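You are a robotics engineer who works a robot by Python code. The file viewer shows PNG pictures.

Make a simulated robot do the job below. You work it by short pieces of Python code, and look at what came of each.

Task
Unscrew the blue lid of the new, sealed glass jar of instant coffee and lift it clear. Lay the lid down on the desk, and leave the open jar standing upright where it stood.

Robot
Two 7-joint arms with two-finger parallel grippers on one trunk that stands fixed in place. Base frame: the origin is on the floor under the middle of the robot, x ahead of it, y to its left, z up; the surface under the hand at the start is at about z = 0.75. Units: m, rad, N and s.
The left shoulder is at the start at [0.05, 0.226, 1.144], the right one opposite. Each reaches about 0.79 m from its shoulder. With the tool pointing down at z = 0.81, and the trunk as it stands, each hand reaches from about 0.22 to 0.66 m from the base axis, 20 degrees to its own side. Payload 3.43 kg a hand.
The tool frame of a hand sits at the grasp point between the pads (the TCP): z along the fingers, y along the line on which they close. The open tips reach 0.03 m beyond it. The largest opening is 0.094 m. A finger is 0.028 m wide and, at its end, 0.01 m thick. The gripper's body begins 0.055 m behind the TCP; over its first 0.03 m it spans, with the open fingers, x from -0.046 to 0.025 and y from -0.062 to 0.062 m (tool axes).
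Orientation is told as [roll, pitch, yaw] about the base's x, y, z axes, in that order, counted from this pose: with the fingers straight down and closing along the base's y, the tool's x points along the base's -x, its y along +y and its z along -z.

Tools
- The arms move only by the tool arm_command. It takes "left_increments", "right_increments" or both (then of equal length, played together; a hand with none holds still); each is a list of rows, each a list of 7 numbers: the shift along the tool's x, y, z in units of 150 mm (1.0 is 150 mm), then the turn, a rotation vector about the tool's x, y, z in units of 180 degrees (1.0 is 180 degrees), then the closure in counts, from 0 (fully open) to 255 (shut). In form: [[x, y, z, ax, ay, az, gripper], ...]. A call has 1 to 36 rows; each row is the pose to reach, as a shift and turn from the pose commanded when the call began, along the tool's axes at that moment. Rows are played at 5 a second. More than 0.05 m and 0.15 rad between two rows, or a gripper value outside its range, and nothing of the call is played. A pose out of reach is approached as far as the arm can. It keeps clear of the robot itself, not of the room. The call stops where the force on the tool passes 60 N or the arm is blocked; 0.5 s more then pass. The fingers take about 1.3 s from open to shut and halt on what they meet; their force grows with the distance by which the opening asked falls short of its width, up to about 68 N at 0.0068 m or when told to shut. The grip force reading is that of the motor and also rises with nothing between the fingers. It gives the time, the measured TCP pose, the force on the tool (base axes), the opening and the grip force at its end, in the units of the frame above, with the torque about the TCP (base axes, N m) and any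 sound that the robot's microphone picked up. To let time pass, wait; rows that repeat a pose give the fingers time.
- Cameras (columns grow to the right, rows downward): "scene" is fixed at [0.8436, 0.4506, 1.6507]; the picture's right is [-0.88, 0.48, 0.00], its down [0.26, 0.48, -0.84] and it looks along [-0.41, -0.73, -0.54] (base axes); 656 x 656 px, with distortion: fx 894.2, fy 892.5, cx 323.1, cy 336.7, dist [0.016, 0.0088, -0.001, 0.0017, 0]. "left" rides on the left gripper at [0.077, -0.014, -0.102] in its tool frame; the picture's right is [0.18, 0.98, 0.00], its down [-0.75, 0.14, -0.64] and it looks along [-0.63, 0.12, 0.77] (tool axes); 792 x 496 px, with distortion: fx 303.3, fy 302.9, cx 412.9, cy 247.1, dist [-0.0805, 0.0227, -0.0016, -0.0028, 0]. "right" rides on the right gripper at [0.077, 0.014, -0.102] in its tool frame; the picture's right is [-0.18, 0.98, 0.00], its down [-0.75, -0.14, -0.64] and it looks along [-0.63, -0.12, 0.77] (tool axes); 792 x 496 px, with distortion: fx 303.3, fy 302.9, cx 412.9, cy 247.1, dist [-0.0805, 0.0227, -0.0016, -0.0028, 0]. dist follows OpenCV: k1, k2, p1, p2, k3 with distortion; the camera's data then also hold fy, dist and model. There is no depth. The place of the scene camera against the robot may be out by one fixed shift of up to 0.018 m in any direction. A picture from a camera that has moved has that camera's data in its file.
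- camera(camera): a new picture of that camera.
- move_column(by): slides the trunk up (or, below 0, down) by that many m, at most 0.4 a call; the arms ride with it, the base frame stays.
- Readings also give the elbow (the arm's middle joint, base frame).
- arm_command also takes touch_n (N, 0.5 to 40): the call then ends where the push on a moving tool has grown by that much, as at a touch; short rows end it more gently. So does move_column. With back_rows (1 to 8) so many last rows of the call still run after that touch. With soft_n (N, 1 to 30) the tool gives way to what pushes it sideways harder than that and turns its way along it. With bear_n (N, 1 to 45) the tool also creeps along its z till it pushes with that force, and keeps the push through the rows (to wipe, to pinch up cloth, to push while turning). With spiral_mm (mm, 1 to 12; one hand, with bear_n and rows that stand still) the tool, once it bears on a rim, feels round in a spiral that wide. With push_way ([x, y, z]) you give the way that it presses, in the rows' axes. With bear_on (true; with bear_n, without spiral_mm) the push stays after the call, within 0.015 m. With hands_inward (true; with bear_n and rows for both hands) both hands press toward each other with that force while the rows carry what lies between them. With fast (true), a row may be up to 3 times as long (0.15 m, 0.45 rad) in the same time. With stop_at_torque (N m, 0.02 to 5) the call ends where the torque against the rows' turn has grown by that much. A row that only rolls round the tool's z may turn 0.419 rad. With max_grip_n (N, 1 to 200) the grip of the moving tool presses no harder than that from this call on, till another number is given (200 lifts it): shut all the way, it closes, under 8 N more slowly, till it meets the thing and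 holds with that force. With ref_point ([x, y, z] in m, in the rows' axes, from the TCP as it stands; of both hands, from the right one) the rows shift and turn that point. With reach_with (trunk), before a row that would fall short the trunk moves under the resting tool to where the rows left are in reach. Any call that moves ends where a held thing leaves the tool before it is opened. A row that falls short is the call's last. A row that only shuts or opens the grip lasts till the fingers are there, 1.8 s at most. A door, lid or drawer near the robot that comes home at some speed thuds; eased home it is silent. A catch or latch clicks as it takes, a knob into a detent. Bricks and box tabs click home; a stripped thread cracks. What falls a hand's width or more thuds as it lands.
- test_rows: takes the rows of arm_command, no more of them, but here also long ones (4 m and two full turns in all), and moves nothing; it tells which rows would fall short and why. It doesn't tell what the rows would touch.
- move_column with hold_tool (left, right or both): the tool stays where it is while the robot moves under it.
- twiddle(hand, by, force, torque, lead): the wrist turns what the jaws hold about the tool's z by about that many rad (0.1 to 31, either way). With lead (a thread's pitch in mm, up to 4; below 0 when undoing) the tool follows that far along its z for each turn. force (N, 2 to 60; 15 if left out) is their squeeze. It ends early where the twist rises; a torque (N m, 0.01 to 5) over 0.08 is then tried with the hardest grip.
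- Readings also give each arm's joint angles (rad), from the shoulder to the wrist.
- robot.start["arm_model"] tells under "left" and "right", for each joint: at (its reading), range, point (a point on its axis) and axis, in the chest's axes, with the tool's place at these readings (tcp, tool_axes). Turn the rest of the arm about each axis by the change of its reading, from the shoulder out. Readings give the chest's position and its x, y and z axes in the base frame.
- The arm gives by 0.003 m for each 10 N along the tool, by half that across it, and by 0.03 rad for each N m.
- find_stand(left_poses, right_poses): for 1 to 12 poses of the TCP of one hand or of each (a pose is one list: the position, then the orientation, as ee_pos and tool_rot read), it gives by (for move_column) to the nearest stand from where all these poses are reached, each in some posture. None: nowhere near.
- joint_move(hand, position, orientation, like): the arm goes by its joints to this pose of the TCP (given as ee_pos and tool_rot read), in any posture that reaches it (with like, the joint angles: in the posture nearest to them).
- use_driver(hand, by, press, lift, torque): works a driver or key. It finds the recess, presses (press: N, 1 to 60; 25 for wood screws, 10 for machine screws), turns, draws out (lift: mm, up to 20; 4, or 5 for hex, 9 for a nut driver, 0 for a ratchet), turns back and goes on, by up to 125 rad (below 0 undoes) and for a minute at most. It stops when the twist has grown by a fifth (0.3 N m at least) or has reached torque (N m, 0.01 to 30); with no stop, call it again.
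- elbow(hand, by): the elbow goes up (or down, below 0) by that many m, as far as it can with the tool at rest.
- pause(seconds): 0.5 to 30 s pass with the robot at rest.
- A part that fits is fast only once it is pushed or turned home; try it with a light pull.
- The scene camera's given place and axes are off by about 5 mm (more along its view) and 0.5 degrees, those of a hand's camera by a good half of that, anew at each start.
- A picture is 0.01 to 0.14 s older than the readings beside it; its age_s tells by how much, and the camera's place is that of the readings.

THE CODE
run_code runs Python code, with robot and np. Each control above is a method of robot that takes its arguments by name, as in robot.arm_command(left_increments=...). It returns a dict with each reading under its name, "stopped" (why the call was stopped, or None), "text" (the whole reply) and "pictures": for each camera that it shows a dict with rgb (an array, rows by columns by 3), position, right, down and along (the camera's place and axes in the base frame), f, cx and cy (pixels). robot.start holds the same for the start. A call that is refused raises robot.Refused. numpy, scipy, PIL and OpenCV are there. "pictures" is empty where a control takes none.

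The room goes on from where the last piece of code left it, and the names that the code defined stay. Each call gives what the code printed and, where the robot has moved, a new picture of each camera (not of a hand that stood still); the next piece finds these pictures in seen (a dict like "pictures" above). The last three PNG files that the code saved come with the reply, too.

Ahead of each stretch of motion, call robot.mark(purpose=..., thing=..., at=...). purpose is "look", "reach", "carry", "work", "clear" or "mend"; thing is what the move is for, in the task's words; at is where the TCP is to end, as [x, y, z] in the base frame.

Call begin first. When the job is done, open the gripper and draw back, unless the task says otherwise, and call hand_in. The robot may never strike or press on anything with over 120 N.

Request:
begin()

```text
The code runs in /workdir/runs/start0.
clock: 0.0
left_ee_pos: [0.406, -0.0583, 1.1411]
left_tool_rot: [0.0, -0.001, 0.0]
left_wrist_force: [0.2, -1.1, -0.5]
left_wrist_torque: [-0.04, 0.01, 0.03]
left_width: 0.0938
left_grip_force: 0.1
left_joint angles: [1.92, 0.033, -1.391, 1.347, -1.264, 1.824, -1.756]
left_elbow: [0.3347, 0.2157, 1.2497]
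right_ee_pos: [0.2955, -0.3687, 1.0792]
right_tool_rot: [0.0, -0.001, -0.001]
right_wrist_force: [0.1, -0.3, 1.0]
right_wrist_torque: [0.05, 0.02, 0.02]
right_width: 0.0941
right_grip_force: 0.0
right_joint angles: [0.908, 1.503, -0.401, 2.185, -1.297, 2.005, -2.424]
right_elbow: [0.0851, -0.5296, 1.1399]
trunk travel left (down, up): [-0.171, 0.096]
chest position: [0.0007, 0.0006, 1.1439]
chest axes: [[1.0, 0.0, 0.0], [0.0, 1.0, 0.0], [0.0, 0.0, 1.0]]
at 0 s; pictures: scene, right, left
```

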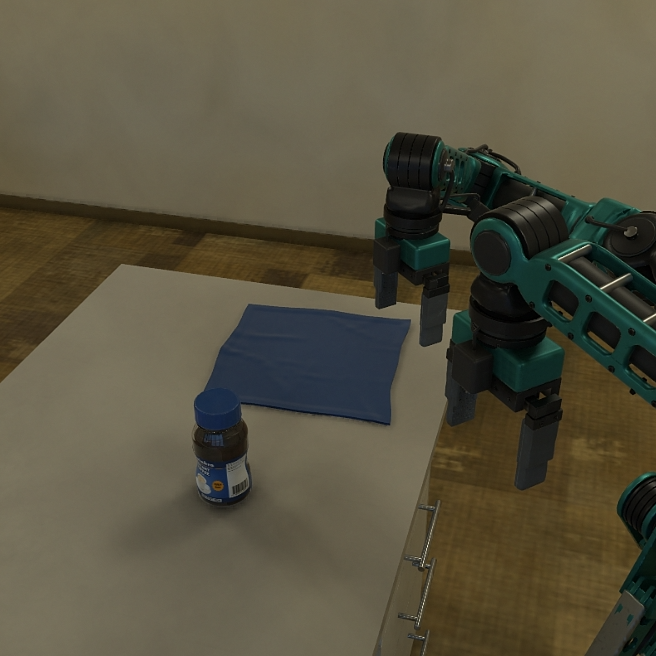

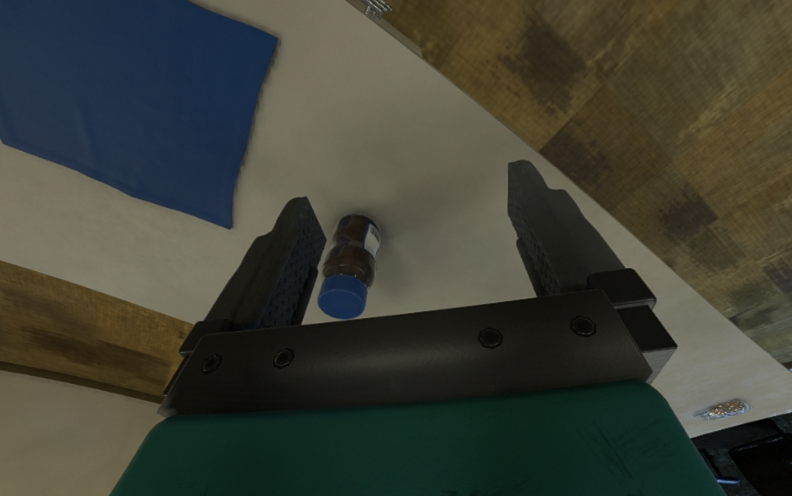

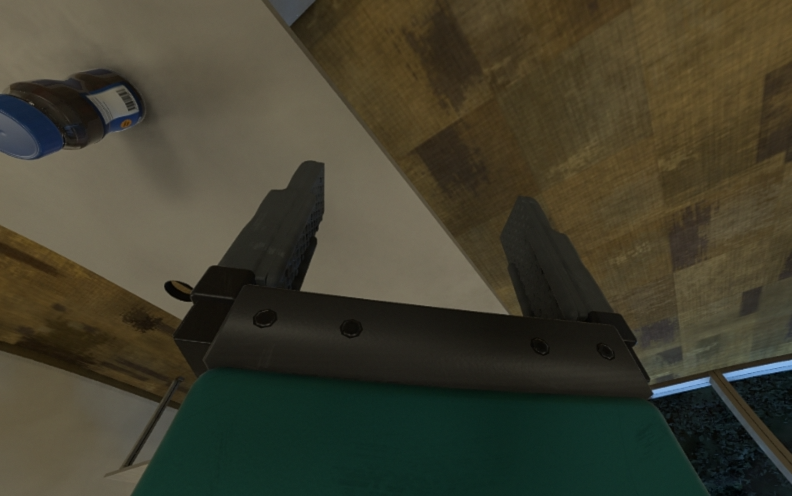

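```python
from PIL import Image
import cv2, json
S=robot.start
print({k:v for k,v in S.items() if k not in('pictures','text')})
for k,p in S['pictures'].items():
    print(k,{a:b for a,b in p.items() if a!='rgb'})
def crop(p,box,s,name,gain=1.6):
    im=Image.fromarray(np.clip(p['rgb'].astype(float)*gain,0,255).astype(np.uint8)).crop(box)
    im=im.resize((im.width*s,im.height*s),Image.BICUBIC); im.save(name)
P=S['pictures']
crop(P['scene'],(160,375,290,525),7,'a.png')
crop(P['right'],(290,200,410,330),7,'b.png')
crop(P['left'],(0,50,160,180),6,'c.png')
```

```text
{'stopped': None, 'clock': 0.0, 'left_ee_pos': [0.406, -0.0583, 1.1411], 'left_tool_rot': [0.0, -0.001, 0.0], 'left_wrist_force': [0.2, -1.1, -0.5], 'left_wrist_torque': [-0.04, 0.01, 0.03], 'left_width': 0.0938, 'left_grip_force': 0.1, 'left_joint angles': [1.92, 0.033, -1.391, 1.347, -1.264, 1.824, -1.756], 'left_elbow': [0.3347, 0.2157, 1.2497], 'right_ee_pos': [0.2955, -0.3687, 1.0792], 'right_tool_rot': [0.0, -0.001, -0.001], 'right_wrist_force': [0.1, -0.3, 1.0], 'right_wrist_torque': [0.05, 0.02, 0.02], 'right_width': 0.0941, 'right_grip_force': 0.0, 'right_joint angles': [0.908, 1.503, -0.401, 2.185, -1.297, 2.005, -2.424], 'right_elbow': [0.0851, -0.5296, 1.1399], 'trunk travel left (down, up)': [-0.171, 0.096], 'chest position': [0.0007, 0.0006, 1.1439], 'chest axes': [[1.0, 0.0, 0.0], [0.0, 1.0, 0.0], [0.0, 0.0, 1.0]], 'arm_model': {'left': {'at': [1.91899, 0.03299, -1.39085, 1.34809, -1.26327, 1.82352, -1.75528], 'range': [[-1.15192, 2.96706], [-0.40143, 2.56563], [-2.56563, 2.56563], [0.03491, 2.51327], [-2.86234, 2.86234], [-2.00713, 2.00713], [-3.00197, 3.00197]], 'point': [[0.05, 0.1612, 0.0], [0.05, 0.2256, 0.0], [0.1356, 0.2286, 0.0311], [0.3348, 0.2159, 0.1072], [0.37, 0.1314, 0.1366], [0.4055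, -0.0589, 0.1866], [0.4055, -0.0589, 0.1316]], 'axis': [[0.0, -1.0, 0.0], [-0.3413, 0.0, 0.94], [-0.9395, -0.0329, -0.3411], [0.3413, -0.1788, -0.9228], [-0.1777, 0.9518, -0.2502], [0.983, 0.1835, -0.0001], [0.0001, 0.0001, 1.0]], 'slides': [False, False, False, False, False, False, False], 'tcp': [0.4055, -0.0589, -0.0034], 'tool_axes': [[-1.0, -0.0001, 0.0001], [-0.0001, 1.0, -0.0001], [-0.0001, -0.0001, -1.0]]}, 'right': {'at': [0.90844, 1.50203, -0.4023, 2.18428, -1.2973, 2.00556, -2.42391], 'range': [[-1.15192, 2.96706], [-0.40143, 2.56563], [-2.56563, 2.56563], [0.03491, 2.51327], [-2.86234, 2.86234], [-2.00713, 2.00713], [-3.00197, 3.00197]], 'point': [[0.05, -0.1612, 0.0], [0.05, -0.2256, 0.0], [0.0549, -0.3165, -0.0039], [0.084, -0.5282, -0.0031], [0.1592, -0.4881, 0.0414], [0.2958, -0.3688, 0.1256], [0.2958, -0.3688, 0.0706]], 'axis': [[0.0, -1.0, 0.0], [-0.615, 0.0, -0.7885], [0.0542, -0.9976, -0.0423], [-0.483, -0.0633, 0.8733], [0.6833, 0.5964, 0.4212], [-0.6576, 0.7534, 0.0001], [0.0, 0.0001, -1.0]], 'slides': [False, False, False, False, False, False, False], 'tcp': [0.2958, -0.3688, -0.0644], 'tool_axes': [[-1.0, 0.0, 0.0], [0.0, 1.0, 0.0001], [0.0, 0.0001, -1.0]]}}}
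scene {'position': array([0.8436, 0.4506, 1.6507]), 'right': array([-0.875 ,  0.4842,  0.    ]), 'down': array([ 0.2636,  0.4763, -0.8389]), 'along': array([-0.4061, -0.734 , -0.5444]), 'f': 894.2, 'cx': 323.1, 'cy': 336.7, 'fy': 892.5, 'dist': array([ 0.016 ,  0.0088, -0.001 ,  0.0017,  0.    ]), 'model': 'radial', 'age_s': 0.019}
right {'position': array([ 0.2184, -0.3538,  1.1792]), 'right': array([ 1.839e-01,  9.829e-01, -1.000e-04]), 'down': array([ 0.7545, -0.1411,  0.6409]), 'along': array([ 0.6299, -0.118 , -0.7676]), 'f': 303.3, 'cx': 412.9, 'cy': 247.1, 'fy': 302.9, 'dist': array([-0.0805,  0.0227, -0.0016, -0.0028,  0.    ]), 'model': 'radial', 'age_s': 0.024}
left {'position': array([ 0.3274, -0.0729,  1.2424]), 'right': array([-1.837e-01,  9.830e-01, -9.000e-04]), 'down': array([0.7532, 0.1413, 0.6424]), 'along': array([ 0.6316,  0.1174, -0.7664]), 'f': 303.3, 'cx': 412.9, 'cy': 247.1, 'fy': 302.9, 'dist': array([-0.0805,  0.0227, -0.0016, -0.0028,  0.    ]), 'model': 'radial', 'age_s': 0.043}
at 0 s; pictures: a.png, b.png, c.png
```

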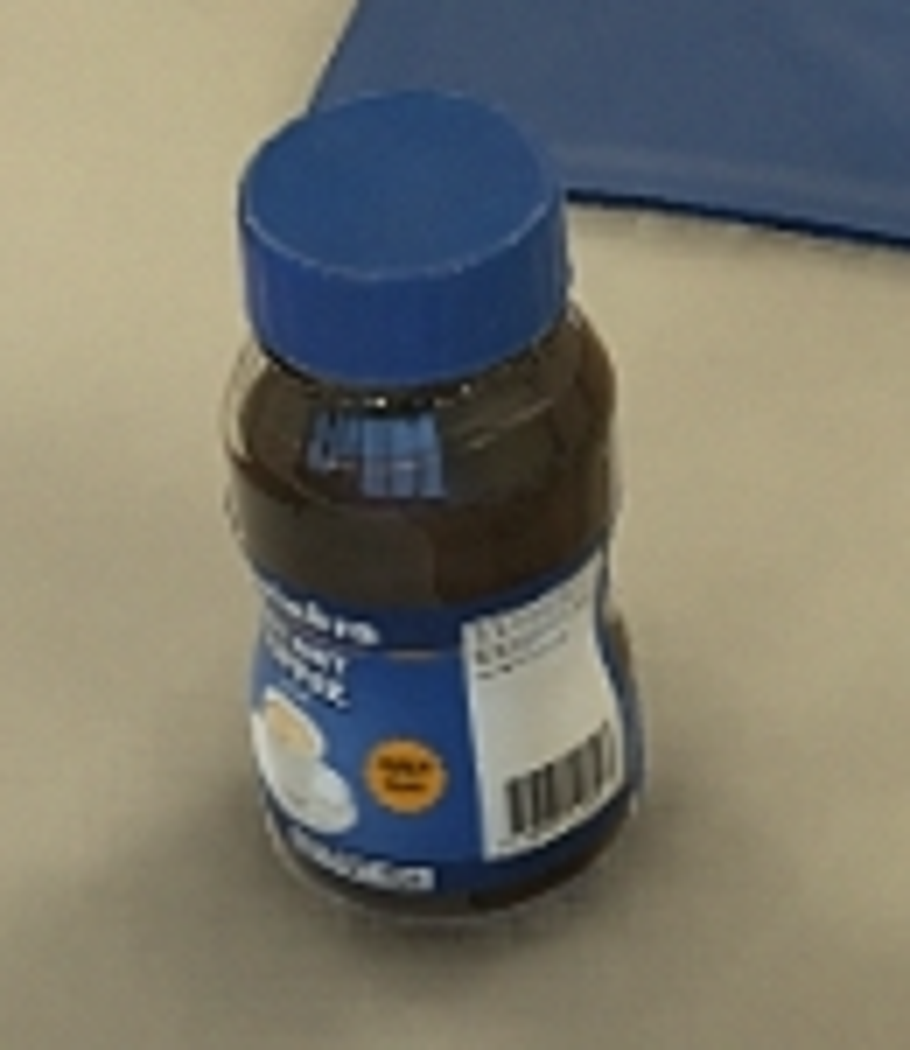

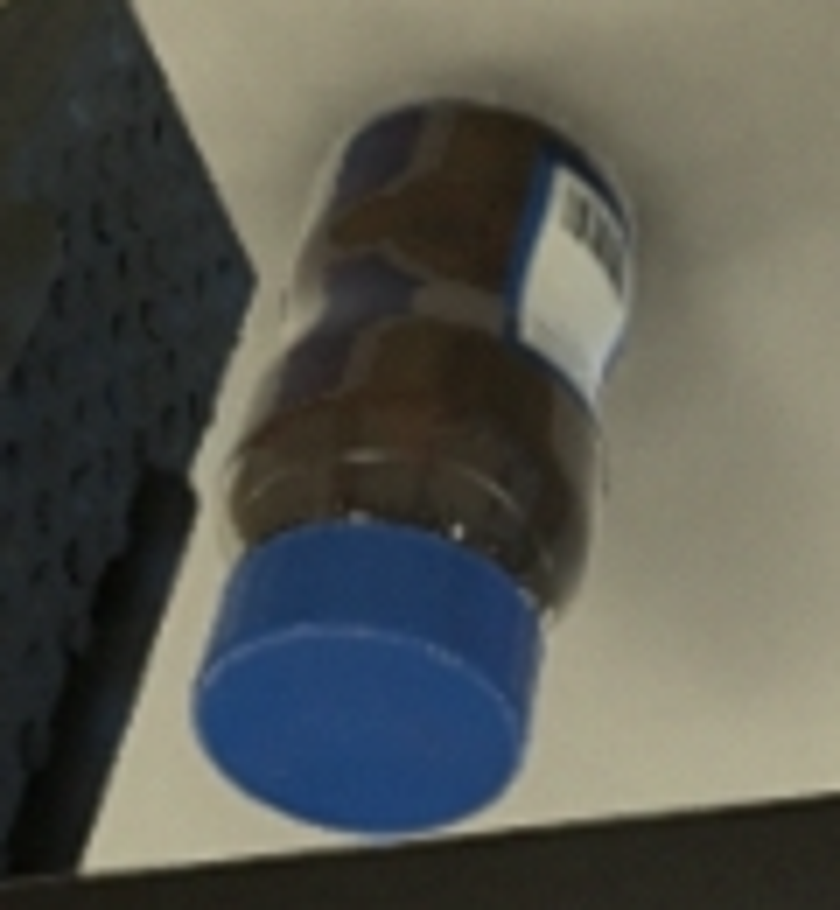

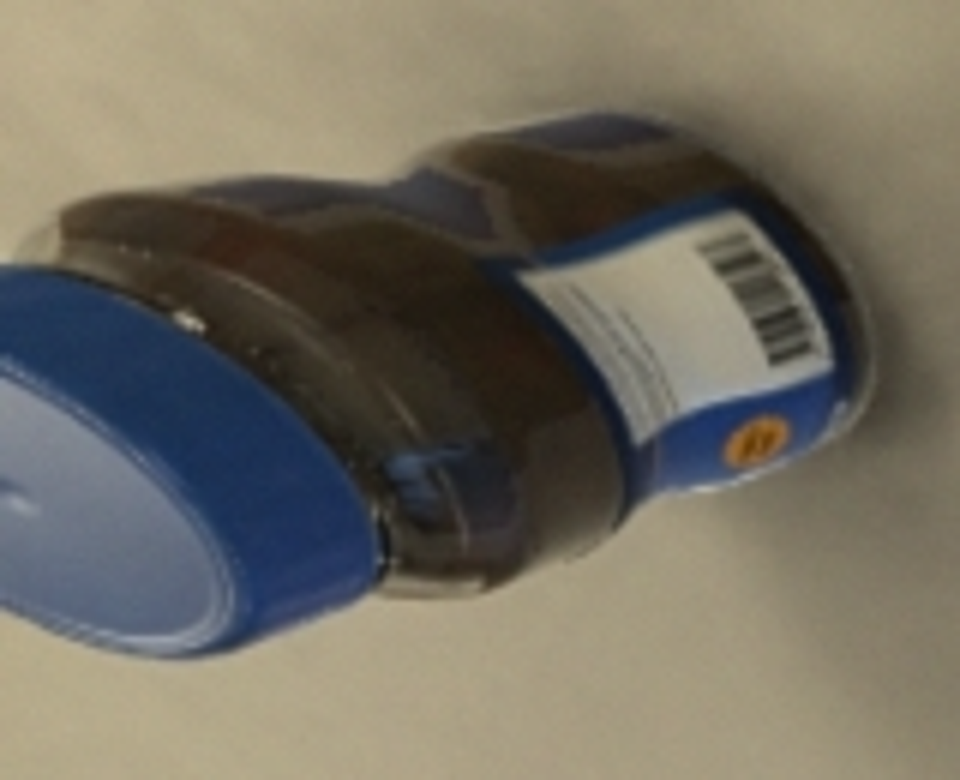

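```python
from scipy.optimize import least_squares
from scipy.spatial.transform import Rotation as Rot, Slerp
def KD(p): return np.array([[p['f'],0,p['cx']],[0,p['fy'],p['cy']],[0,0,1]]),np.array(p['dist'],float)
def Rc(p): return np.array([p['right'],p['down'],p['along']])
def ray(p,u,v):
    K,D=KD(p); x=cv2.undistortPointsIter(np.array([[[u,v]]],float),K,D,None,None,(3,100,1e-9))[0,0]
    d=Rc(p).T@np.array([x[0],x[1],1]); return np.array(p['position']),d/np.linalg.norm(d)
def proj(p,X):
    X=np.atleast_2d(X); K,D=KD(p); Xc=(X-p['position'])@Rc(p).T
    return cv2.projectPoints(Xc.reshape(-1,1,3),np.zeros(3),np.zeros(3),K,D)[0].reshape(-1,2)
def onz(p,u,v,z):
    o,d=ray(p,u,v); return o+d*(z-o[2])/d[2]
def tri(rs):
    A=sum(np.eye(3)-np.outer(d,d) for o,d in rs); b=sum((np.eye(3)-np.outer(d,d))@o for o,d in rs)
    X=np.linalg.solve(A,b); return X,[np.linalg.norm(np.cross(X-o,d)) for o,d in rs]
def cp(box,s,x,y): return (box[0]+x/s-0.5, box[1]+y/s-0.5)
A=lambda x,y:cp((160,375),7,x,y); B=lambda x,y:cp((290,200),7,x,y); C=lambda x,y:cp((0,50),6,x,y)
rs=[ray(P['scene'],*A(400,185)),ray(P['right'],*B(360,727)),ray(P['left'],*C(15,500))]
print(tri(rs)); print(tri(rs[1:])); print(tri(rs[:2]))
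# cloth corners
for a,b in [((390,424),(278,38)),((204,397),(231,228)),((248,304),(2,142))]:
    print(tri([ray(P['scene'],*a),ray(P['right'],*b)]), onz(P['scene'],*a,0.75),onz(P['right'],*b,0.75))
print('sticker',tri([ray(P['scene'],*A(405,776)),ray(P['left'],*C(756,443))]))
for uv in [(121,264),(0,381),(447,400),(374,655),(411,320)]: print(uv,onz(P['scene'],*uv,0.75))
for uv in [(348,0),(425,62),(545,174),(660,270),(790,375)]: print('R',uv,onz(P['right'],*uv,0.75))
for uv in [(265,0),(400,175),(505,312)]: print('L',uv,onz(P['left'],*uv,0.75))
```

```text
(array([ 0.50408795, -0.49077181,  0.91977384]), [np.float64(0.01810993111747628), np.float64(0.012826898782082933), np.float64(0.010188907901593382)])
(array([ 0.52164366, -0.51183397,  0.90943901]), [np.float64(0.0002655775508398593), np.float64(0.00026557755084002043)])
(array([ 0.49899309, -0.4924689 ,  0.91550078]), [np.float64(0.01459543865066237), np.float64(0.014595438650662481)])
(array([ 0.20819246, -0.50573103,  0.74684104]), [np.float64(0.016879716858741258), np.float64(0.01687971685874118)]) [ 0.20271552 -0.48571477  0.75      ] [ 0.21919224 -0.51823419  0.75      ]
(array([ 0.44503978, -0.69374559,  0.77132855]), [np.float64(0.014871755871201838), np.float64(0.014871755871201896)]) [ 0.43651913 -0.69765869  0.75      ] [ 0.46729583 -0.73158745  0.75      ]
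(array([ 0.2535071 , -0.92436863,  0.77526999]), [np.float64(0.01360872082647653), np.float64(0.013608720826476278)]) [ 0.24347498 -0.93836259  0.75      ] [ 0.25753798 -0.985767    0.75      ]
sticker (array([ 0.5247245 , -0.44004238,  0.81154909]), [np.float64(0.01218547158059363), np.float64(0.012185471580593556)])
(121, 264) [ 0.40894635 -1.21824083  0.75      ]
(0, 381) [ 0.72537085 -0.90974513  0.75      ]
(447, 400) [ 0.08511467 -0.49385162  0.75      ]
(374, 655) [ 0.45717834 -0.12298142  0.75      ]
(411, 320) [-0.00302839 -0.7339449   0.75      ]
R (348, 0) [ 0.20066386 -0.42422604  0.75      ]
R (425, 62) [ 0.27877911 -0.34944191  0.75      ]
R (545, 174) [ 0.46244696 -0.18926111  0.75      ]
R (660, 270) [0.72790311 0.07679854 0.75      ]
R (790, 375) [1.33544133 0.69198111 0.75      ]
L (265, 0) [ 0.35675941 -0.26227476  0.75      ]
L (400, 175) [ 0.5734136  -0.05049243  0.75      ]
L (505, 312) [0.907534   0.28133008 0.75      ]
at 0 s; pictures: none, as the robot has not moved
```

```python
def circ(c,r,z,n=180):
    t=np.linspace(0,2*np.pi,n); return np.c_[c[0]+r*np.cos(t),c[1]+r*np.sin(t),np.full(n,z)]
def dcirc(p,uv,c,r,z):
    q=proj(p,circ(c,r,z,240)).astype(np.float32)
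    return np.array([cv2.pointPolygonTest(q.reshape(-1,1,2),(float(u),float(v)),True) for u,v in uv])
obs={'top':{'scene':[A(*x) for x in [(243,205),(290,256),(370,279),(460,271),(530,228),(556,170),(500,105),(420,88),(330,103),(265,148)]],
 'right':[B(*x) for x in [(196,700),(240,645),(330,625),(430,646),(500,695),(524,752),(480,812),(390,834),(290,815),(220,765)]],
 'left':[C(*x) for x in [(10,357),(100,410),(180,490),(238,590),(220,645),(150,655),(60,632),(5,605)]]},
 'bot':{'scene':[A(*x) for x in [(262,345),(320,378),(400,387),(480,370),(545,330)]],
 'right':[B(*x) for x in [(250,550),(310,524),(380,521),(460,545),(525,595)]],
 'left':[C(*x) for x in [(30,266),(120,298),(220,355),(310,435),(370,520)]]},
 'base':{'scene':[A(*x) for x in [(290,880),(360,918),(450,926),(540,900),(610,850)]],
 'right':[B(*x) for x in [(380,110),(450,92),(520,105),(590,152)]],
 'left':[C(*x) for x in [(700,140),(790,205),(855,285),(878,360)]]}}
def res(x):
    ps=dict(P); ps['scene']=dict(P['scene']); ps['scene']['position']=P['scene']['position']+x[7]*P['scene']['right']+x[8]*P['scene']['down']
    out=[]
    for k,(r,z) in {'top':(x[2],x[3]),'bot':(x[2]+0.0003,x[4]),'base':(x[5],x[6])}.items():
        for cam,uv in obs[k].items(): out+=list(dcirc(ps[cam],uv,x[:2],r,z))
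    return np.array(out)
f=least_squares(res,[.5216,-.5118,.032,.909,.882,.036,.755,-0.02,0.01],diff_step=None,x_scale=0.01,jac=lambda x:np.array([(res(x+e*2e-4)-res(x-e*2e-4))/4e-4 for e in np.eye(9)]).T)
print(f.x.round(4),np.std(f.fun))
fit0=f.x
PS=dict(P['scene']); SOFF=f.x[7]*PS['right']+f.x[8]*PS['down']; PS['position']=PS['position']+SOFF
def overlay(p,box,s,name,circs,gain=1.6):
    im=np.array(Image.fromarray(np.clip(p['rgb'].astype(float)*gain,0,255).astype(np.uint8)).crop(box).resize(((box[2]-box[0])*s,(box[3]-box[1])*s),Image.BICUBIC))
    for c,r,z in circs:
        q=(proj(p,circ(c,r,z,90))-box[:2]+0.5)*s
        for a in q: cv2.circle(im,(int(a[0]),int(a[1])),1,(255,60,60),-1)
    Image.fromarray(im).save(name)
c=f.x[:2]; cs=[(c,f.x[2],f.x[3]),(c,f.x[2],f.x[4]),(c,f.x[5],f.x[6]),(c,.04,.86),(c,.04,.84),(c,.036,.815),(c,.04,.785)]
overlay(PS,(160,375,290,525),7,'a.png',cs);overlay(P['right'],(290,200,410,330),7,'b.png',cs);overlay(P['left'],(0,50,160,180),6,'c.png',cs)
R0=np.diag([-1.,1,-1])
def rpy2R(r): return Rot.from_euler('xyz',r).as_matrix()@R0
def R2rpy(R): return Rot.from_matrix(R@R0.T).as_euler('xyz')
def Rtool(az,tilt,roll=0):
    # fingers lean 'tilt' deg from straight down toward azimuth az; tool x outward/up
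    a,t=np.radians([az,tilt]); h=np.array([np.cos(a),np.sin(a),0]); z=h*np.sin(t)+np.array([0,0,-np.cos(t)]); x=h*np.cos(t)+np.array([0,0,np.sin(t)])
    return np.c_[x,np.cross(z,x),z]@Rot.from_euler('z',roll,degrees=True).as_matrix()
def pose(p,R): return [float(v) for v in list(p)+list(R2rpy(R))]
print(robot.find_stand(left_poses=[pose([.52,-.51,.83],Rtool(-57,80))])['text'])
for d in (0.60,0.63,0.65,0.67):
  for t in (0,12,18,25):
    p=[0.05+d*.7071,0.226-d*.7071,0.787]
    print(d,t,robot.find_stand(left_poses=[pose(p,Rtool(-45,t))])['text'])
```

```text
[ 0.5197 -0.5104  0.0316  0.9111  0.8842  0.0405  0.7482 -0.034  -0.011 ] 0.6035938147394209
by: None
0.6 0 by: None
0.6 12 by: -0.1
0.6 18 by: -0.1
0.6 25 by: -0.1
0.63 0 by: None
0.63 12 by: None
0.63 18 by: None
0.63 25 by: -0.1
0.65 0 by: None
0.65 12 by: None
0.65 18 by: None
0.65 25 by: None
0.67 0 by: None
0.67 12 by: None
0.67 18 by: None
0.67 25 by: None
at 0 s; pictures: scene, a.png, b.png, c.png
```

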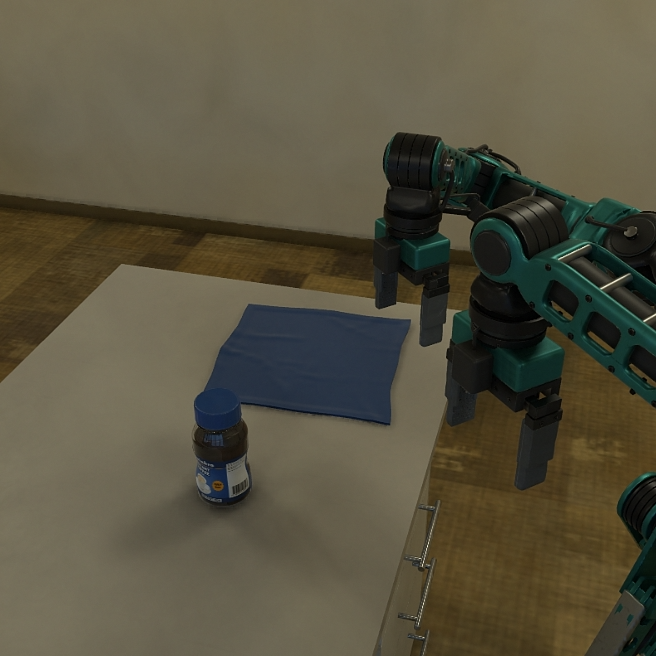

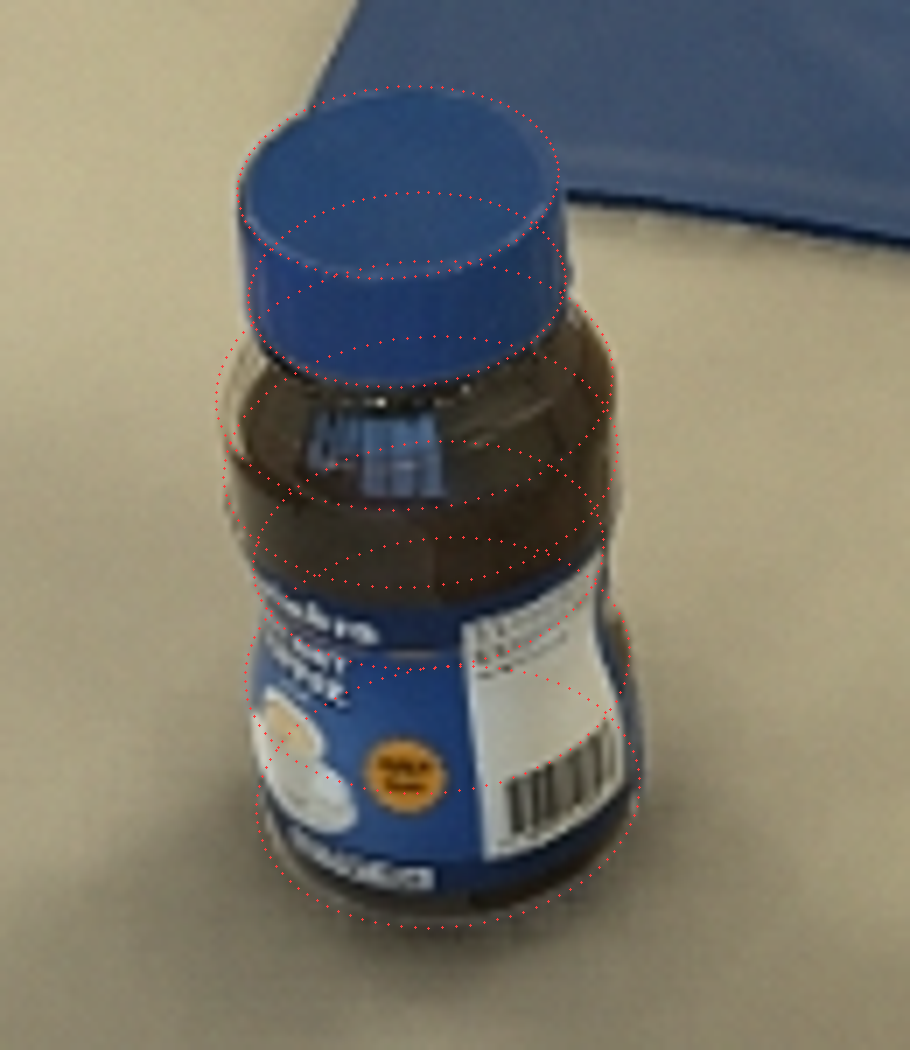

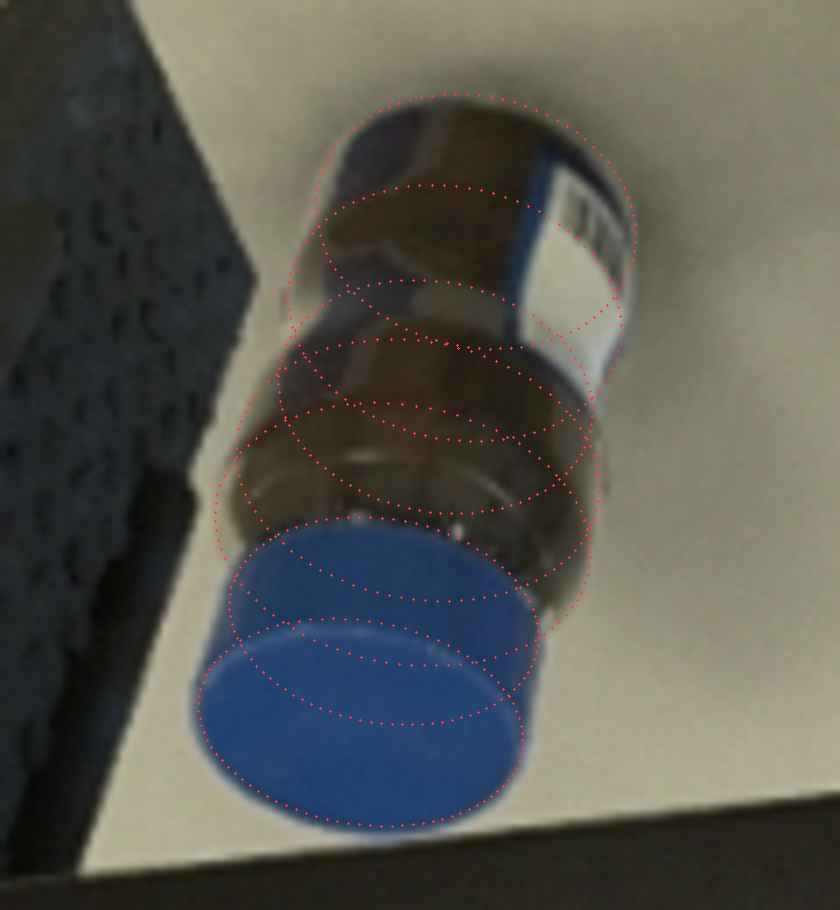

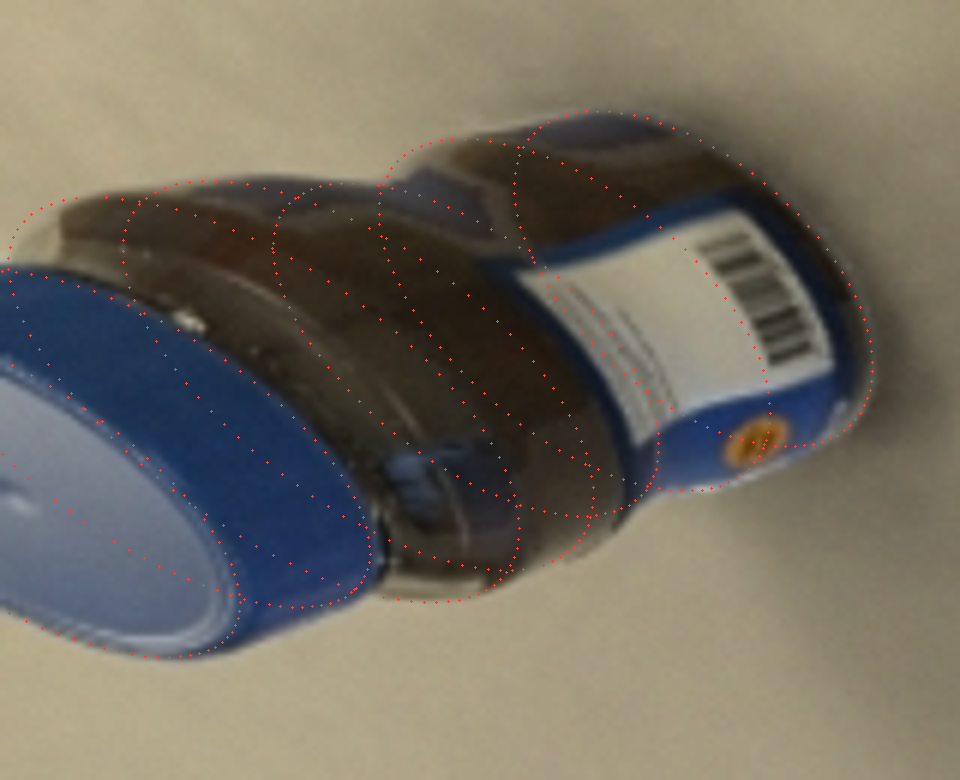

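```python
AM=S['arm_model']
def fk(h,q,chest=np.array([0.0007,0.0006,1.1439])):
    m=AM[h]; R=np.eye(3); t=np.zeros(3); pts=[]
    for i in range(7):
        p=np.array(m['point'][i]); a=np.array(m['axis'][i]); a=a/np.linalg.norm(a)
        pts.append(R@p+t+chest)
        Ri=Rot.from_rotvec(a*(q[i]-m['at'][i])).as_matrix(); t=t+R@(p-Ri@p); R=R@Ri
    return R@np.array(m['tcp'])+t+chest, R@np.array(m['tool_axes']).T, np.array(pts)
for q4 in (0.035,0.2,0.3,0.4,0.5,0.6,0.7,0.8,0.9,1.0):
    q=list(AM['left']['at']); q[3]=q4; _,_,pts=fk('left',q); print(q4,np.linalg.norm(pts[5]-pts[1]).round(4),end='; ')
print()
cmd={h:(np.array(S[h+'_ee_pos']),rpy2R(S[h+'_tool_rot'])) for h in('left','right')}
def rows(h,poses,base=None):
    p0,Rr=base or cmd[h]; out=[]
    for p,R,g in poses:
        out.append([float(v) for v in list(Rr.T@(np.array(p)-p0)/0.15)+list(Rot.from_matrix(Rr.T@R).as_rotvec()/np.pi)]+[float(g)])
    return out
for dz in (0,0.1,0.16):
 for d,t in ((0.57,0),(0.59,0),(0.62,0),(0.63,15),(0.65,20),(0.67,30),(0.70,45)):
    p=[0.05+d*.7071,0.226-d*.7071,0.787+dz]
    print(dz,d,t,robot.test_rows(left_increments=rows('left',[(p,Rtool(-45,t,120),0)]))['text'])
```

```text
0.035 0.5984; 0.2 0.5988; 0.3 0.597; 0.4 0.5938; 0.5 0.5891; 0.6 0.5829; 0.7 0.5753; 0.8 0.5662; 0.9 0.5557; 1.0 0.5438; 
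0 0.57 0 left hand would fall short: row 1 (row 1: joint 2 at its end (1 is at the shoulder); short by 0.031 m and 0.017 rad; the last pose is in reach with the trunk moved by -0.15 m; with reach_with the robot looks for a place from which the rows are in reach)
0 0.59 0 left hand would fall short: row 1 (row 1: joint 2 at its end (1 is at the shoulder); short by 0.066 m and 0.052 rad; no clear posture reaches the last pose from here; it does with the tool turned by [-0.506, -0.14, 0.0] rad about the base axes; with reach_with the robot looks for a place from which the rows are in reach)
0 0.62 0 left hand would fall short: row 1 (row 1: joint 2 at its end (1 is at the shoulder); short by 0.111 m and 0.07 rad; no clear posture reaches the last pose from here; with reach_with the robot looks for a place from which the rows are in reach)
0 0.63 15 left hand would fall short: row 1 (row 1: joint 2 at its end (1 is at the shoulder); short by 0.055 m and 0.052 rad; no clear posture reaches the last pose from here; it does with the tool turned by [-0.506, -0.14, -0.07] rad about the base axes; with reach_with the robot looks for a place from which the rows are in reach)
0 0.65 20 left hand would fall short: row 1 (row 1: joint 2 at its end (1 is at the shoulder); short by 0.063 m and 0.07 rad; no clear posture reaches the last pose from here; with reach_with the robot looks for a place from which the rows are in reach)
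0 0.67 30 left hand would fall short: row 1 (row 1: joint 2 at its end (1 is at the shoulder); short by 0.05 m and 0.07 rad; no clear posture reaches the last pose from here; with reach_with the robot looks for a place from which the rows are in reach)
0 0.7 45 left hand would fall short: row 1 (row 1: joint 2 at its end (1 is at the shoulder); short by 0.043 m and 0.087 rad; the last pose is in reach with the trunk moved by -0.15 m; with reach_with the robot looks for a place from which the rows are in reach)
0.1 0.57 0 left hand would fall short: row 1 (row 1: joint 2 at its end (1 is at the shoulder); short by 0.003 m and 0.0 rad; the last pose is in reach with the trunk moved by -0.05 m; with reach_with the robot looks for a place from which the rows are in reach)
0.1 0.59 0 left hand would fall short: row 1 (row 1: joint 2 at its end (1 is at the shoulder); short by 0.037 m and 0.035 rad; no clear posture reaches the last pose from here; it does with the tool turned by [-0.244, -0.07, 0.0] rad about the base axes; with reach_with the robot looks for a place from which the rows are in reach)
0.1 0.62 0 left hand would fall short: row 1 (row 1: joint 2 at its end (1 is at the shoulder); short by 0.083 m and 0.07 rad; no clear posture reaches the last pose from here; it does with the tool turned by [-0.506, -0.14, 0.0] rad about the base axes; with reach_with the robot looks for a place from which the rows are in reach)
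0.1 0.63 15 left hand would fall short: row 1 (row 1: joint 2 at its end (1 is at the shoulder); short by 0.026 m and 0.035 rad; no clear posture reaches the last pose from here; it does with the tool turned by [-0.244, -0.07, -0.035] rad about the base axes; with reach_with the robot looks for a place from which the rows are in reach)
0.1 0.65 20 left hand would fall short: row 1 (row 1: joint 2 at its end (1 is at the shoulder); short by 0.034 m and 0.052 rad; no clear posture reaches the last pose from here; it does with the tool turned by [-0.244, -0.07, -0.052] rad about the base axes; with reach_with the robot looks for a place from which the rows are in reach)
0.1 0.67 30 left hand would fall short: row 1 (row 1: joint 2 at its end (1 is at the shoulder); short by 0.019 m and 0.035 rad; no clear posture reaches the last pose from here; it does with the tool turned by [-0.244, -0.087, -0.07] rad about the base axes; with reach_with the robot looks for a place from which the rows are in reach)
0.1 0.7 45 left hand would fall short: row 1 (row 1: joint 2 at its end (1 is at the shoulder); short by 0.007 m and 0.017 rad; the last pose is in reach with the trunk moved by -0.05 m; with reach_with the robot looks for a place from which the rows are in reach)
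0.16 0.57 0 every row is in reach
0.16 0.59 0 left hand would fall short: row 1 (row 1: joint 2 at its end (1 is at the shoulder); short by 0.031 m and 0.035 rad; no clear posture reaches the last pose from here; it does with the tool turned by [-0.244, -0.07, 0.0] rad about the base axes; with reach_with the robot looks for a place from which the rows are in reach)
0.16 0.62 0 left hand would fall short: row 1 (row 1: joint 2 at its end (1 is at the shoulder); short by 0.073 m and 0.087 rad; no clear posture reaches the last pose from here; it does with the tool turned by [-0.506, -0.14, 0.0] rad about the base axes; with reach_with the robot looks for a place from which the rows are in reach)
0.16 0.63 15 left hand would fall short: row 1 (row 1: joint 2 at its end (1 is at the shoulder); short by 0.017 m and 0.017 rad; no clear posture reaches the last pose from here; it does with the tool turned by [-0.244, -0.07, -0.035] rad about the base axes; with reach_with the robot looks for a place from which the rows are in reach)
0.16 0.65 20 left hand would fall short: row 1 (row 1: joint 2 at its end (1 is at the shoulder); short by 0.025 m and 0.035 rad; no clear posture reaches the last pose from here; it does with the tool turned by [-0.244, -0.07, -0.052] rad about the base axes; with reach_with the robot looks for a place from which the rows are in reach)
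0.16 0.67 30 left hand would fall short: row 1 (row 1: joint 2 at its end (1 is at the shoulder); short by 0.008 m and 0.017 rad; no clear posture reaches the last pose from here; it does with the tool turned by [-0.244, -0.087, -0.07] rad about the base axes; with reach_with the robot looks for a place from which the rows are in reach)
0.16 0.7 45 every row is in reach
at 0 s; pictures: scene
```

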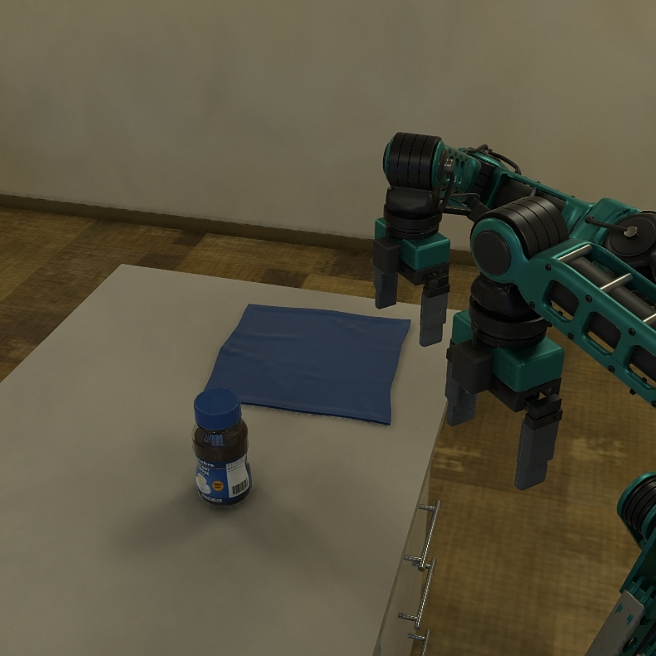

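```python
for M_ in ([.49,-.265],[.50,-.28],[.52,-.25],[.47,-.29]):
  for az,t in ((-55,78),(-65,78),(-60,72)):
    Rl=Rtool(az,t); g=np.array(M_+[.81]); hz=np.array([np.cos(np.radians(az)),np.sin(np.radians(az)),0])
    print(M_,az,t,robot.test_rows(left_increments=rows('left',[(g-0.10*hz+[0,0,.02],Rl,0),(g,Rl,0)]))['text'][:150])
def tipover(h,p,tcp,R,box,s,name,w=0.047,gain=2.5):
    im=np.array(Image.fromarray(np.clip(p['rgb'].astype(float)*gain,0,255).astype(np.uint8)).crop(box).resize(((box[2]-box[0])*s,(box[3]-box[1])*s),Image.BICUBIC))
    for sy in(-1,1):
        for x in(-.014,.014):
            for y,z in [(w,z) for z in np.arange(-.02,.031,.005)]+[(w+.01,.03)]:
                a=(proj(p,tcp+R@[x,sy*y,z])[0]-box[:2]+.5)*s; cv2.circle(im,(int(a[0]),int(a[1])),2,(255,60,60),-1)
    Image.fromarray(im).save(name)
tipover('right',P['right'],*cmd['right'],(230,140,620,340),4,'a.png')
tipover('left',P['left'],*cmd['left'],(220,140,610,340),4,'b.png')
```

```text
[0.49, -0.265] -55 78 every row is in reach
[0.49, -0.265] -65 78 every row is in reach
[0.49, -0.265] -60 72 every row is in reach
[0.5, -0.28] -55 78 every row is in reach
[0.5, -0.28] -65 78 every row is in reach
[0.5, -0.28] -60 72 every row is in reach
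[0.52, -0.25] -55 78 every row is in reach
[0.52, -0.25] -65 78 every row is in reach
[0.52, -0.25] -60 72 every row is in reach
[0.47, -0.29] -55 78 every row is in reach
[0.47, -0.29] -65 78 every row is in reach
[0.47, -0.29] -60 72 every row is in reach
at 0 s; pictures: scene, a.png, b.png
```

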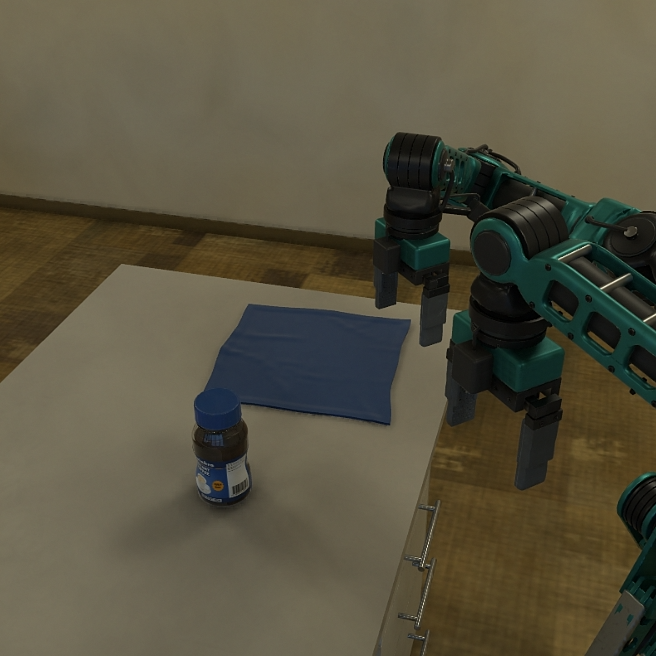

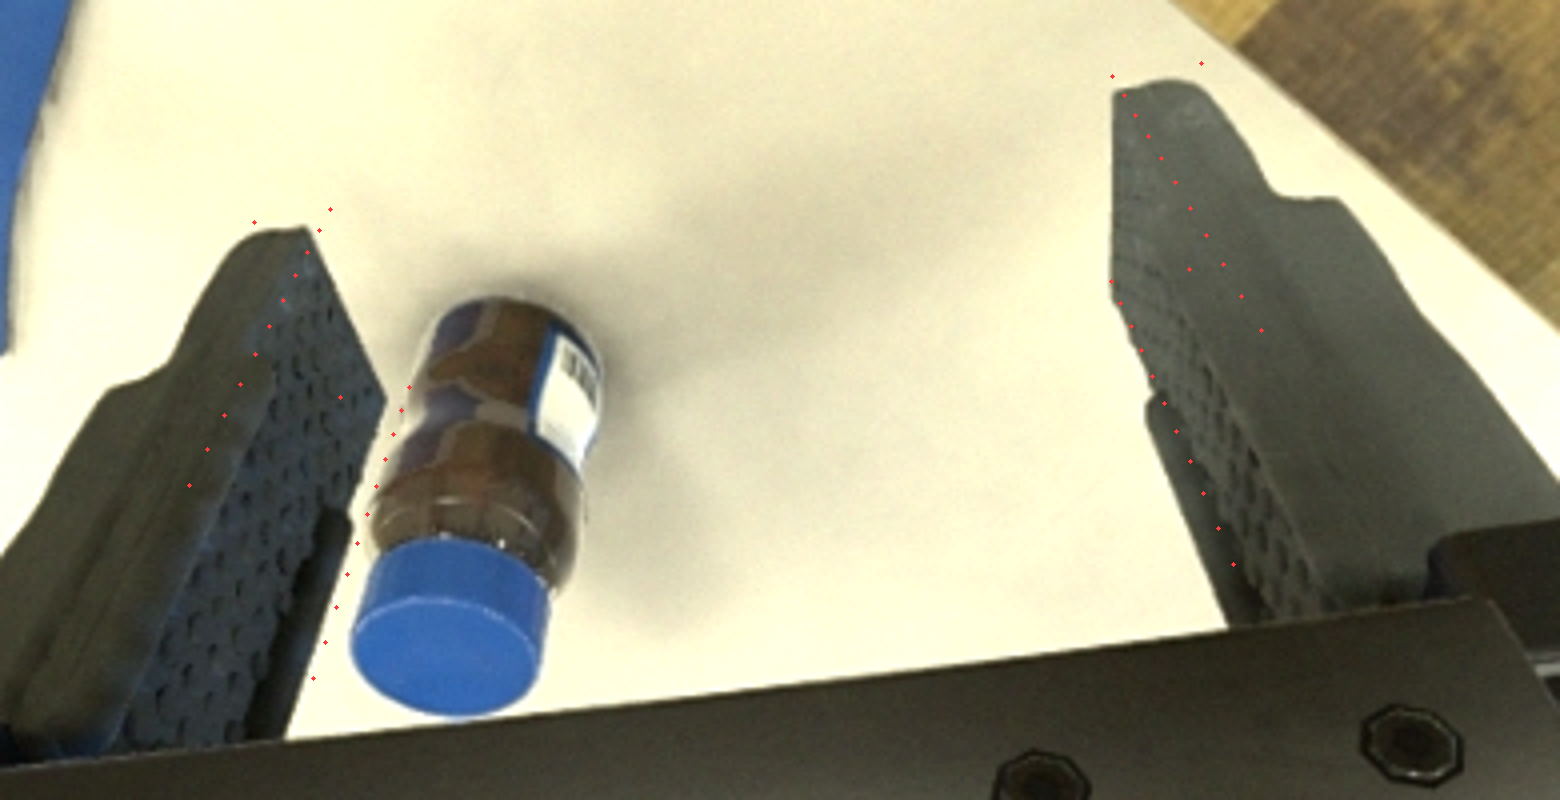

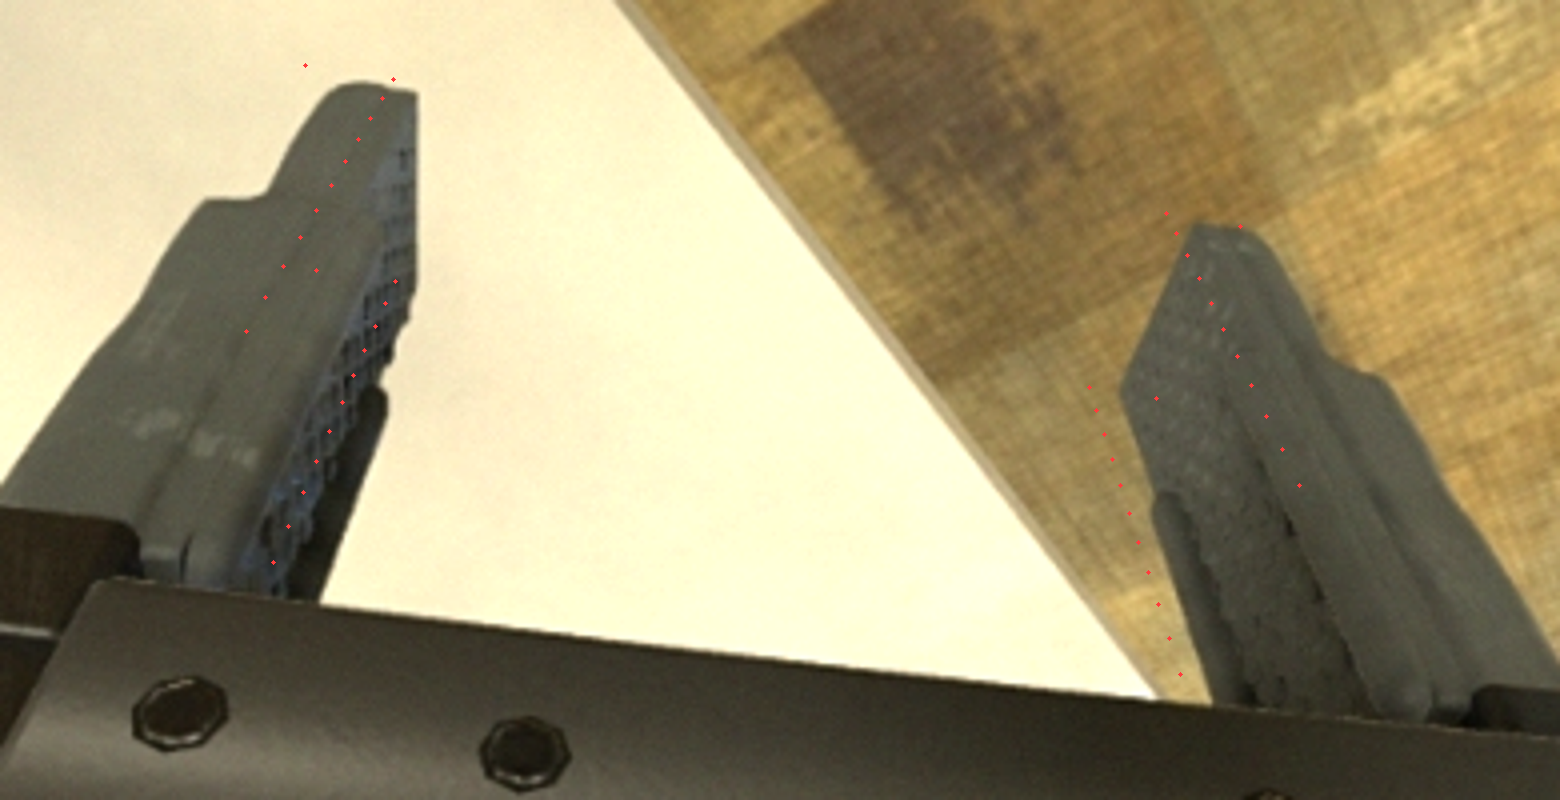

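```python
def rows(h,poses,base=None):
    p0,Rr=base or cmd[h]; out=[]; prev=np.zeros(3)
    for p,R,g in poses:
        v=Rot.from_matrix(Rr.T@R).as_rotvec(); n=np.linalg.norm(v)
        if n>1e-6: v=min([v*(1+k*2*np.pi/n) for k in(-2,-1,0,1)],key=lambda w:np.linalg.norm(w-prev))
        prev=v
        out.append([float(x) for x in list(Rr.T@(np.array(p)-p0)/0.15)+list(v/np.pi)]+[float(g)])
    return out
D=lambda az:Rtool(az,0)
J=np.array([.5197,-.5104]); M=np.array([.495,-.29])
def u(az): return np.array([np.cos(np.radians(az)),np.sin(np.radians(az)),0])
for M_ in ([.495,-.29],[.50,-.30],[.50,-.32],[.48,-.32]):
    Rl=Rtool(-60,78); g=np.array(M_+[.81])
    print(M_,robot.test_rows(left_increments=rows('left',[(g-0.10*u(-60)+[0,0,.02],Rl,0),(g,Rl,0)]))['text'][:150], robot.find_stand(left_poses=[pose(g,Rl)])['text'])
p0=cmd['right'][0]
for azf in (-100,-120,-130,-140,-150,-160):
    ps=[(p0+(np.r_[J,.975]-p0)*s,D(180+(azf-180)*s),0) for s in np.linspace(0,1,7)[1:]]
    ps+=[(np.r_[J,.92],D(azf),0),(np.r_[M,.94],D(azf),0),(np.r_[M,.92],D(azf),0)]
    ps+=[(np.r_[M,.92],D(a),0) for a in (-60,0,60,120,160,170,180,190,200,210)]
    print(azf,robot.test_rows(right_increments=rows('right',ps))['text'][:400])
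```

```text
[0.495, -0.29] every row is in reach by: -0.1
[0.5, -0.3] left hand would fall short: row 2 (row 2: the arm would meet the robot's body; short by 0.013 m and 0.0 rad; the last pose is in reach with the trunk  by: -0.1
[0.5, -0.32] left hand would fall short: row 2 (row 2: the arm would meet the robot's body; short by 0.031 m and 0.0 rad; the last pose is in reach with the trunk  by: -0.1
[0.48, -0.32] left hand would fall short: row 2 (row 2: the arm would meet the robot's body; short by 0.024 m and 0.0 rad; the last pose is in reach with the trunk  by: -0.1
-100 every row is in reach
-120 every row is in reach
-130 every row is in reach
-140 every row is in reach
-150 right hand would fall short: row 8, 9 (row 8: joint 6, 7 at its end (1 is at the shoulder); short by 0.04 m and 0.0 rad; another posture of the arm reaches the last pose; with reach_with the robot looks for a place from which the rows are in reach)
-160 right hand would fall short: row 8, 9, 10 (row 8: joint 6, 7 at its end (1 is at the shoulder); short by 0.089 m and 0.0 rad; another posture of the arm reaches the last pose; with reach_with the robot looks for a place from which the rows are in reach)
at 0 s; pictures: scene
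```

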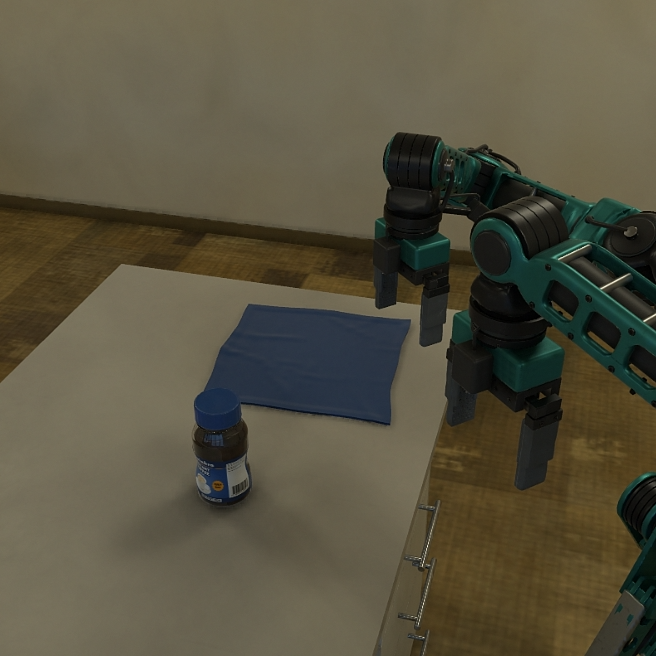

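```python
M=np.array([.49,-.275]); AZ=-130; RL=Rtool(-60,78)
ease=lambda s:0.5-0.5*np.cos(np.pi*np.clip(s,0,1))
def slerp(Ra,Rb,s): return Ra@Rot.from_rotvec(Rot.from_matrix(Ra.T@Rb).as_rotvec()*s).as_matrix()
log=[]
def go(left=None,right=None,**kw):
    a={}
    if left: a['left_increments']=rows('left',left)
    if right: a['right_increments']=rows('right',right)
    r=robot.arm_command(**a,**kw); print(r['text']); log.append(r)
    for h,ps in(('left',left),('right',right)):
        if ps: cmd[h]=(np.array(ps[-1][0],float),ps[-1][1]) if not r['stopped'] else (np.array(r[h+'_ee_pos']),rpy2R(r[h+'_tool_rot']))
    return r
def test(left=None,right=None):
    a={}
    if left: a['left_increments']=rows('left',left)
    if right: a['right_increments']=rows('right',right)
    t=robot.test_rows(**a)['text']; print(t); return t.startswith('every row')
n=24; ss=ease(np.arange(1,n+1)/n)
pr,_=cmd['right']; pl,Rl0=cmd['left']; hov=np.r_[J,.972]; pre=np.r_[M,.825]-0.115*u(-60)
Rp=[(pr+(hov-pr)*[s,s,s**1.5],D(180+(AZ-180)*s),0) for s in ss]
Lp=[(pl+(pre-pl)*s,slerp(Rl0,RL,s),0) for s in ss]
box=np.array([[x,y,z] for x in(-.05,.1) for y in(-.065,.065) for z in(-.2,-.055)]+[[x,y,.03] for x in(-.014,.014) for y in(-.06,.06)])
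print(min((p+box@R.T)[:,2].min() for p,R,g in Lp))
if test(Lp,Rp):
    robot.mark(purpose='reach',thing='blue lid of the coffee jar',at=[float(x) for x in hov])
    r=go(Lp,Rp,fast=True)
```

```text
0.7875277629582864
every row is in reach
clock: 5.2
left_ee_pos: [0.4318, -0.1761, 0.8237]
left_tool_rot: [0.008, 1.362, 2.107]
left_wrist_force: [0.4, 0.4, 0.7]
left_wrist_torque: [-0.03, 0.0, 0.0]
left_width: 0.0938
left_grip_force: 0.0
left_joint angles: [0.382, 0.065, -1.018, 1.477, -2.616, 0.269, -0.169]
left_elbow: [0.1755, 0.2265, 0.8636]
right_ee_pos: [0.5198, -0.5114, 0.9714]
right_tool_rot: [-0.001, -0.002, 0.873]
right_wrist_force: [-0.3, -0.8, 0.5]
right_wrist_torque: [-0.01, -0.01, 0.02]
right_width: 0.0941
right_grip_force: 0.1
right_joint angles: [1.267, 0.942, -0.88, 0.955, -1.983, 1.813, 2.168]
right_elbow: [0.2366, -0.4598, 1.0982]
left joints allow a turn about the tool's z of: [3.142, -0.698]
right joints allow a turn about the tool's z of: [0.873, -5.061]
trunk travel left (down, up): [-0.171, 0.096]
chest position: [0.0006, 0.0006, 1.1438]
chest axes: [[1.0, 0.0, 0.0001], [0.0, 1.0, 0.0], [-0.0001, 0.0, 1.0]]
at 5 s; pictures: scene, right, left
```

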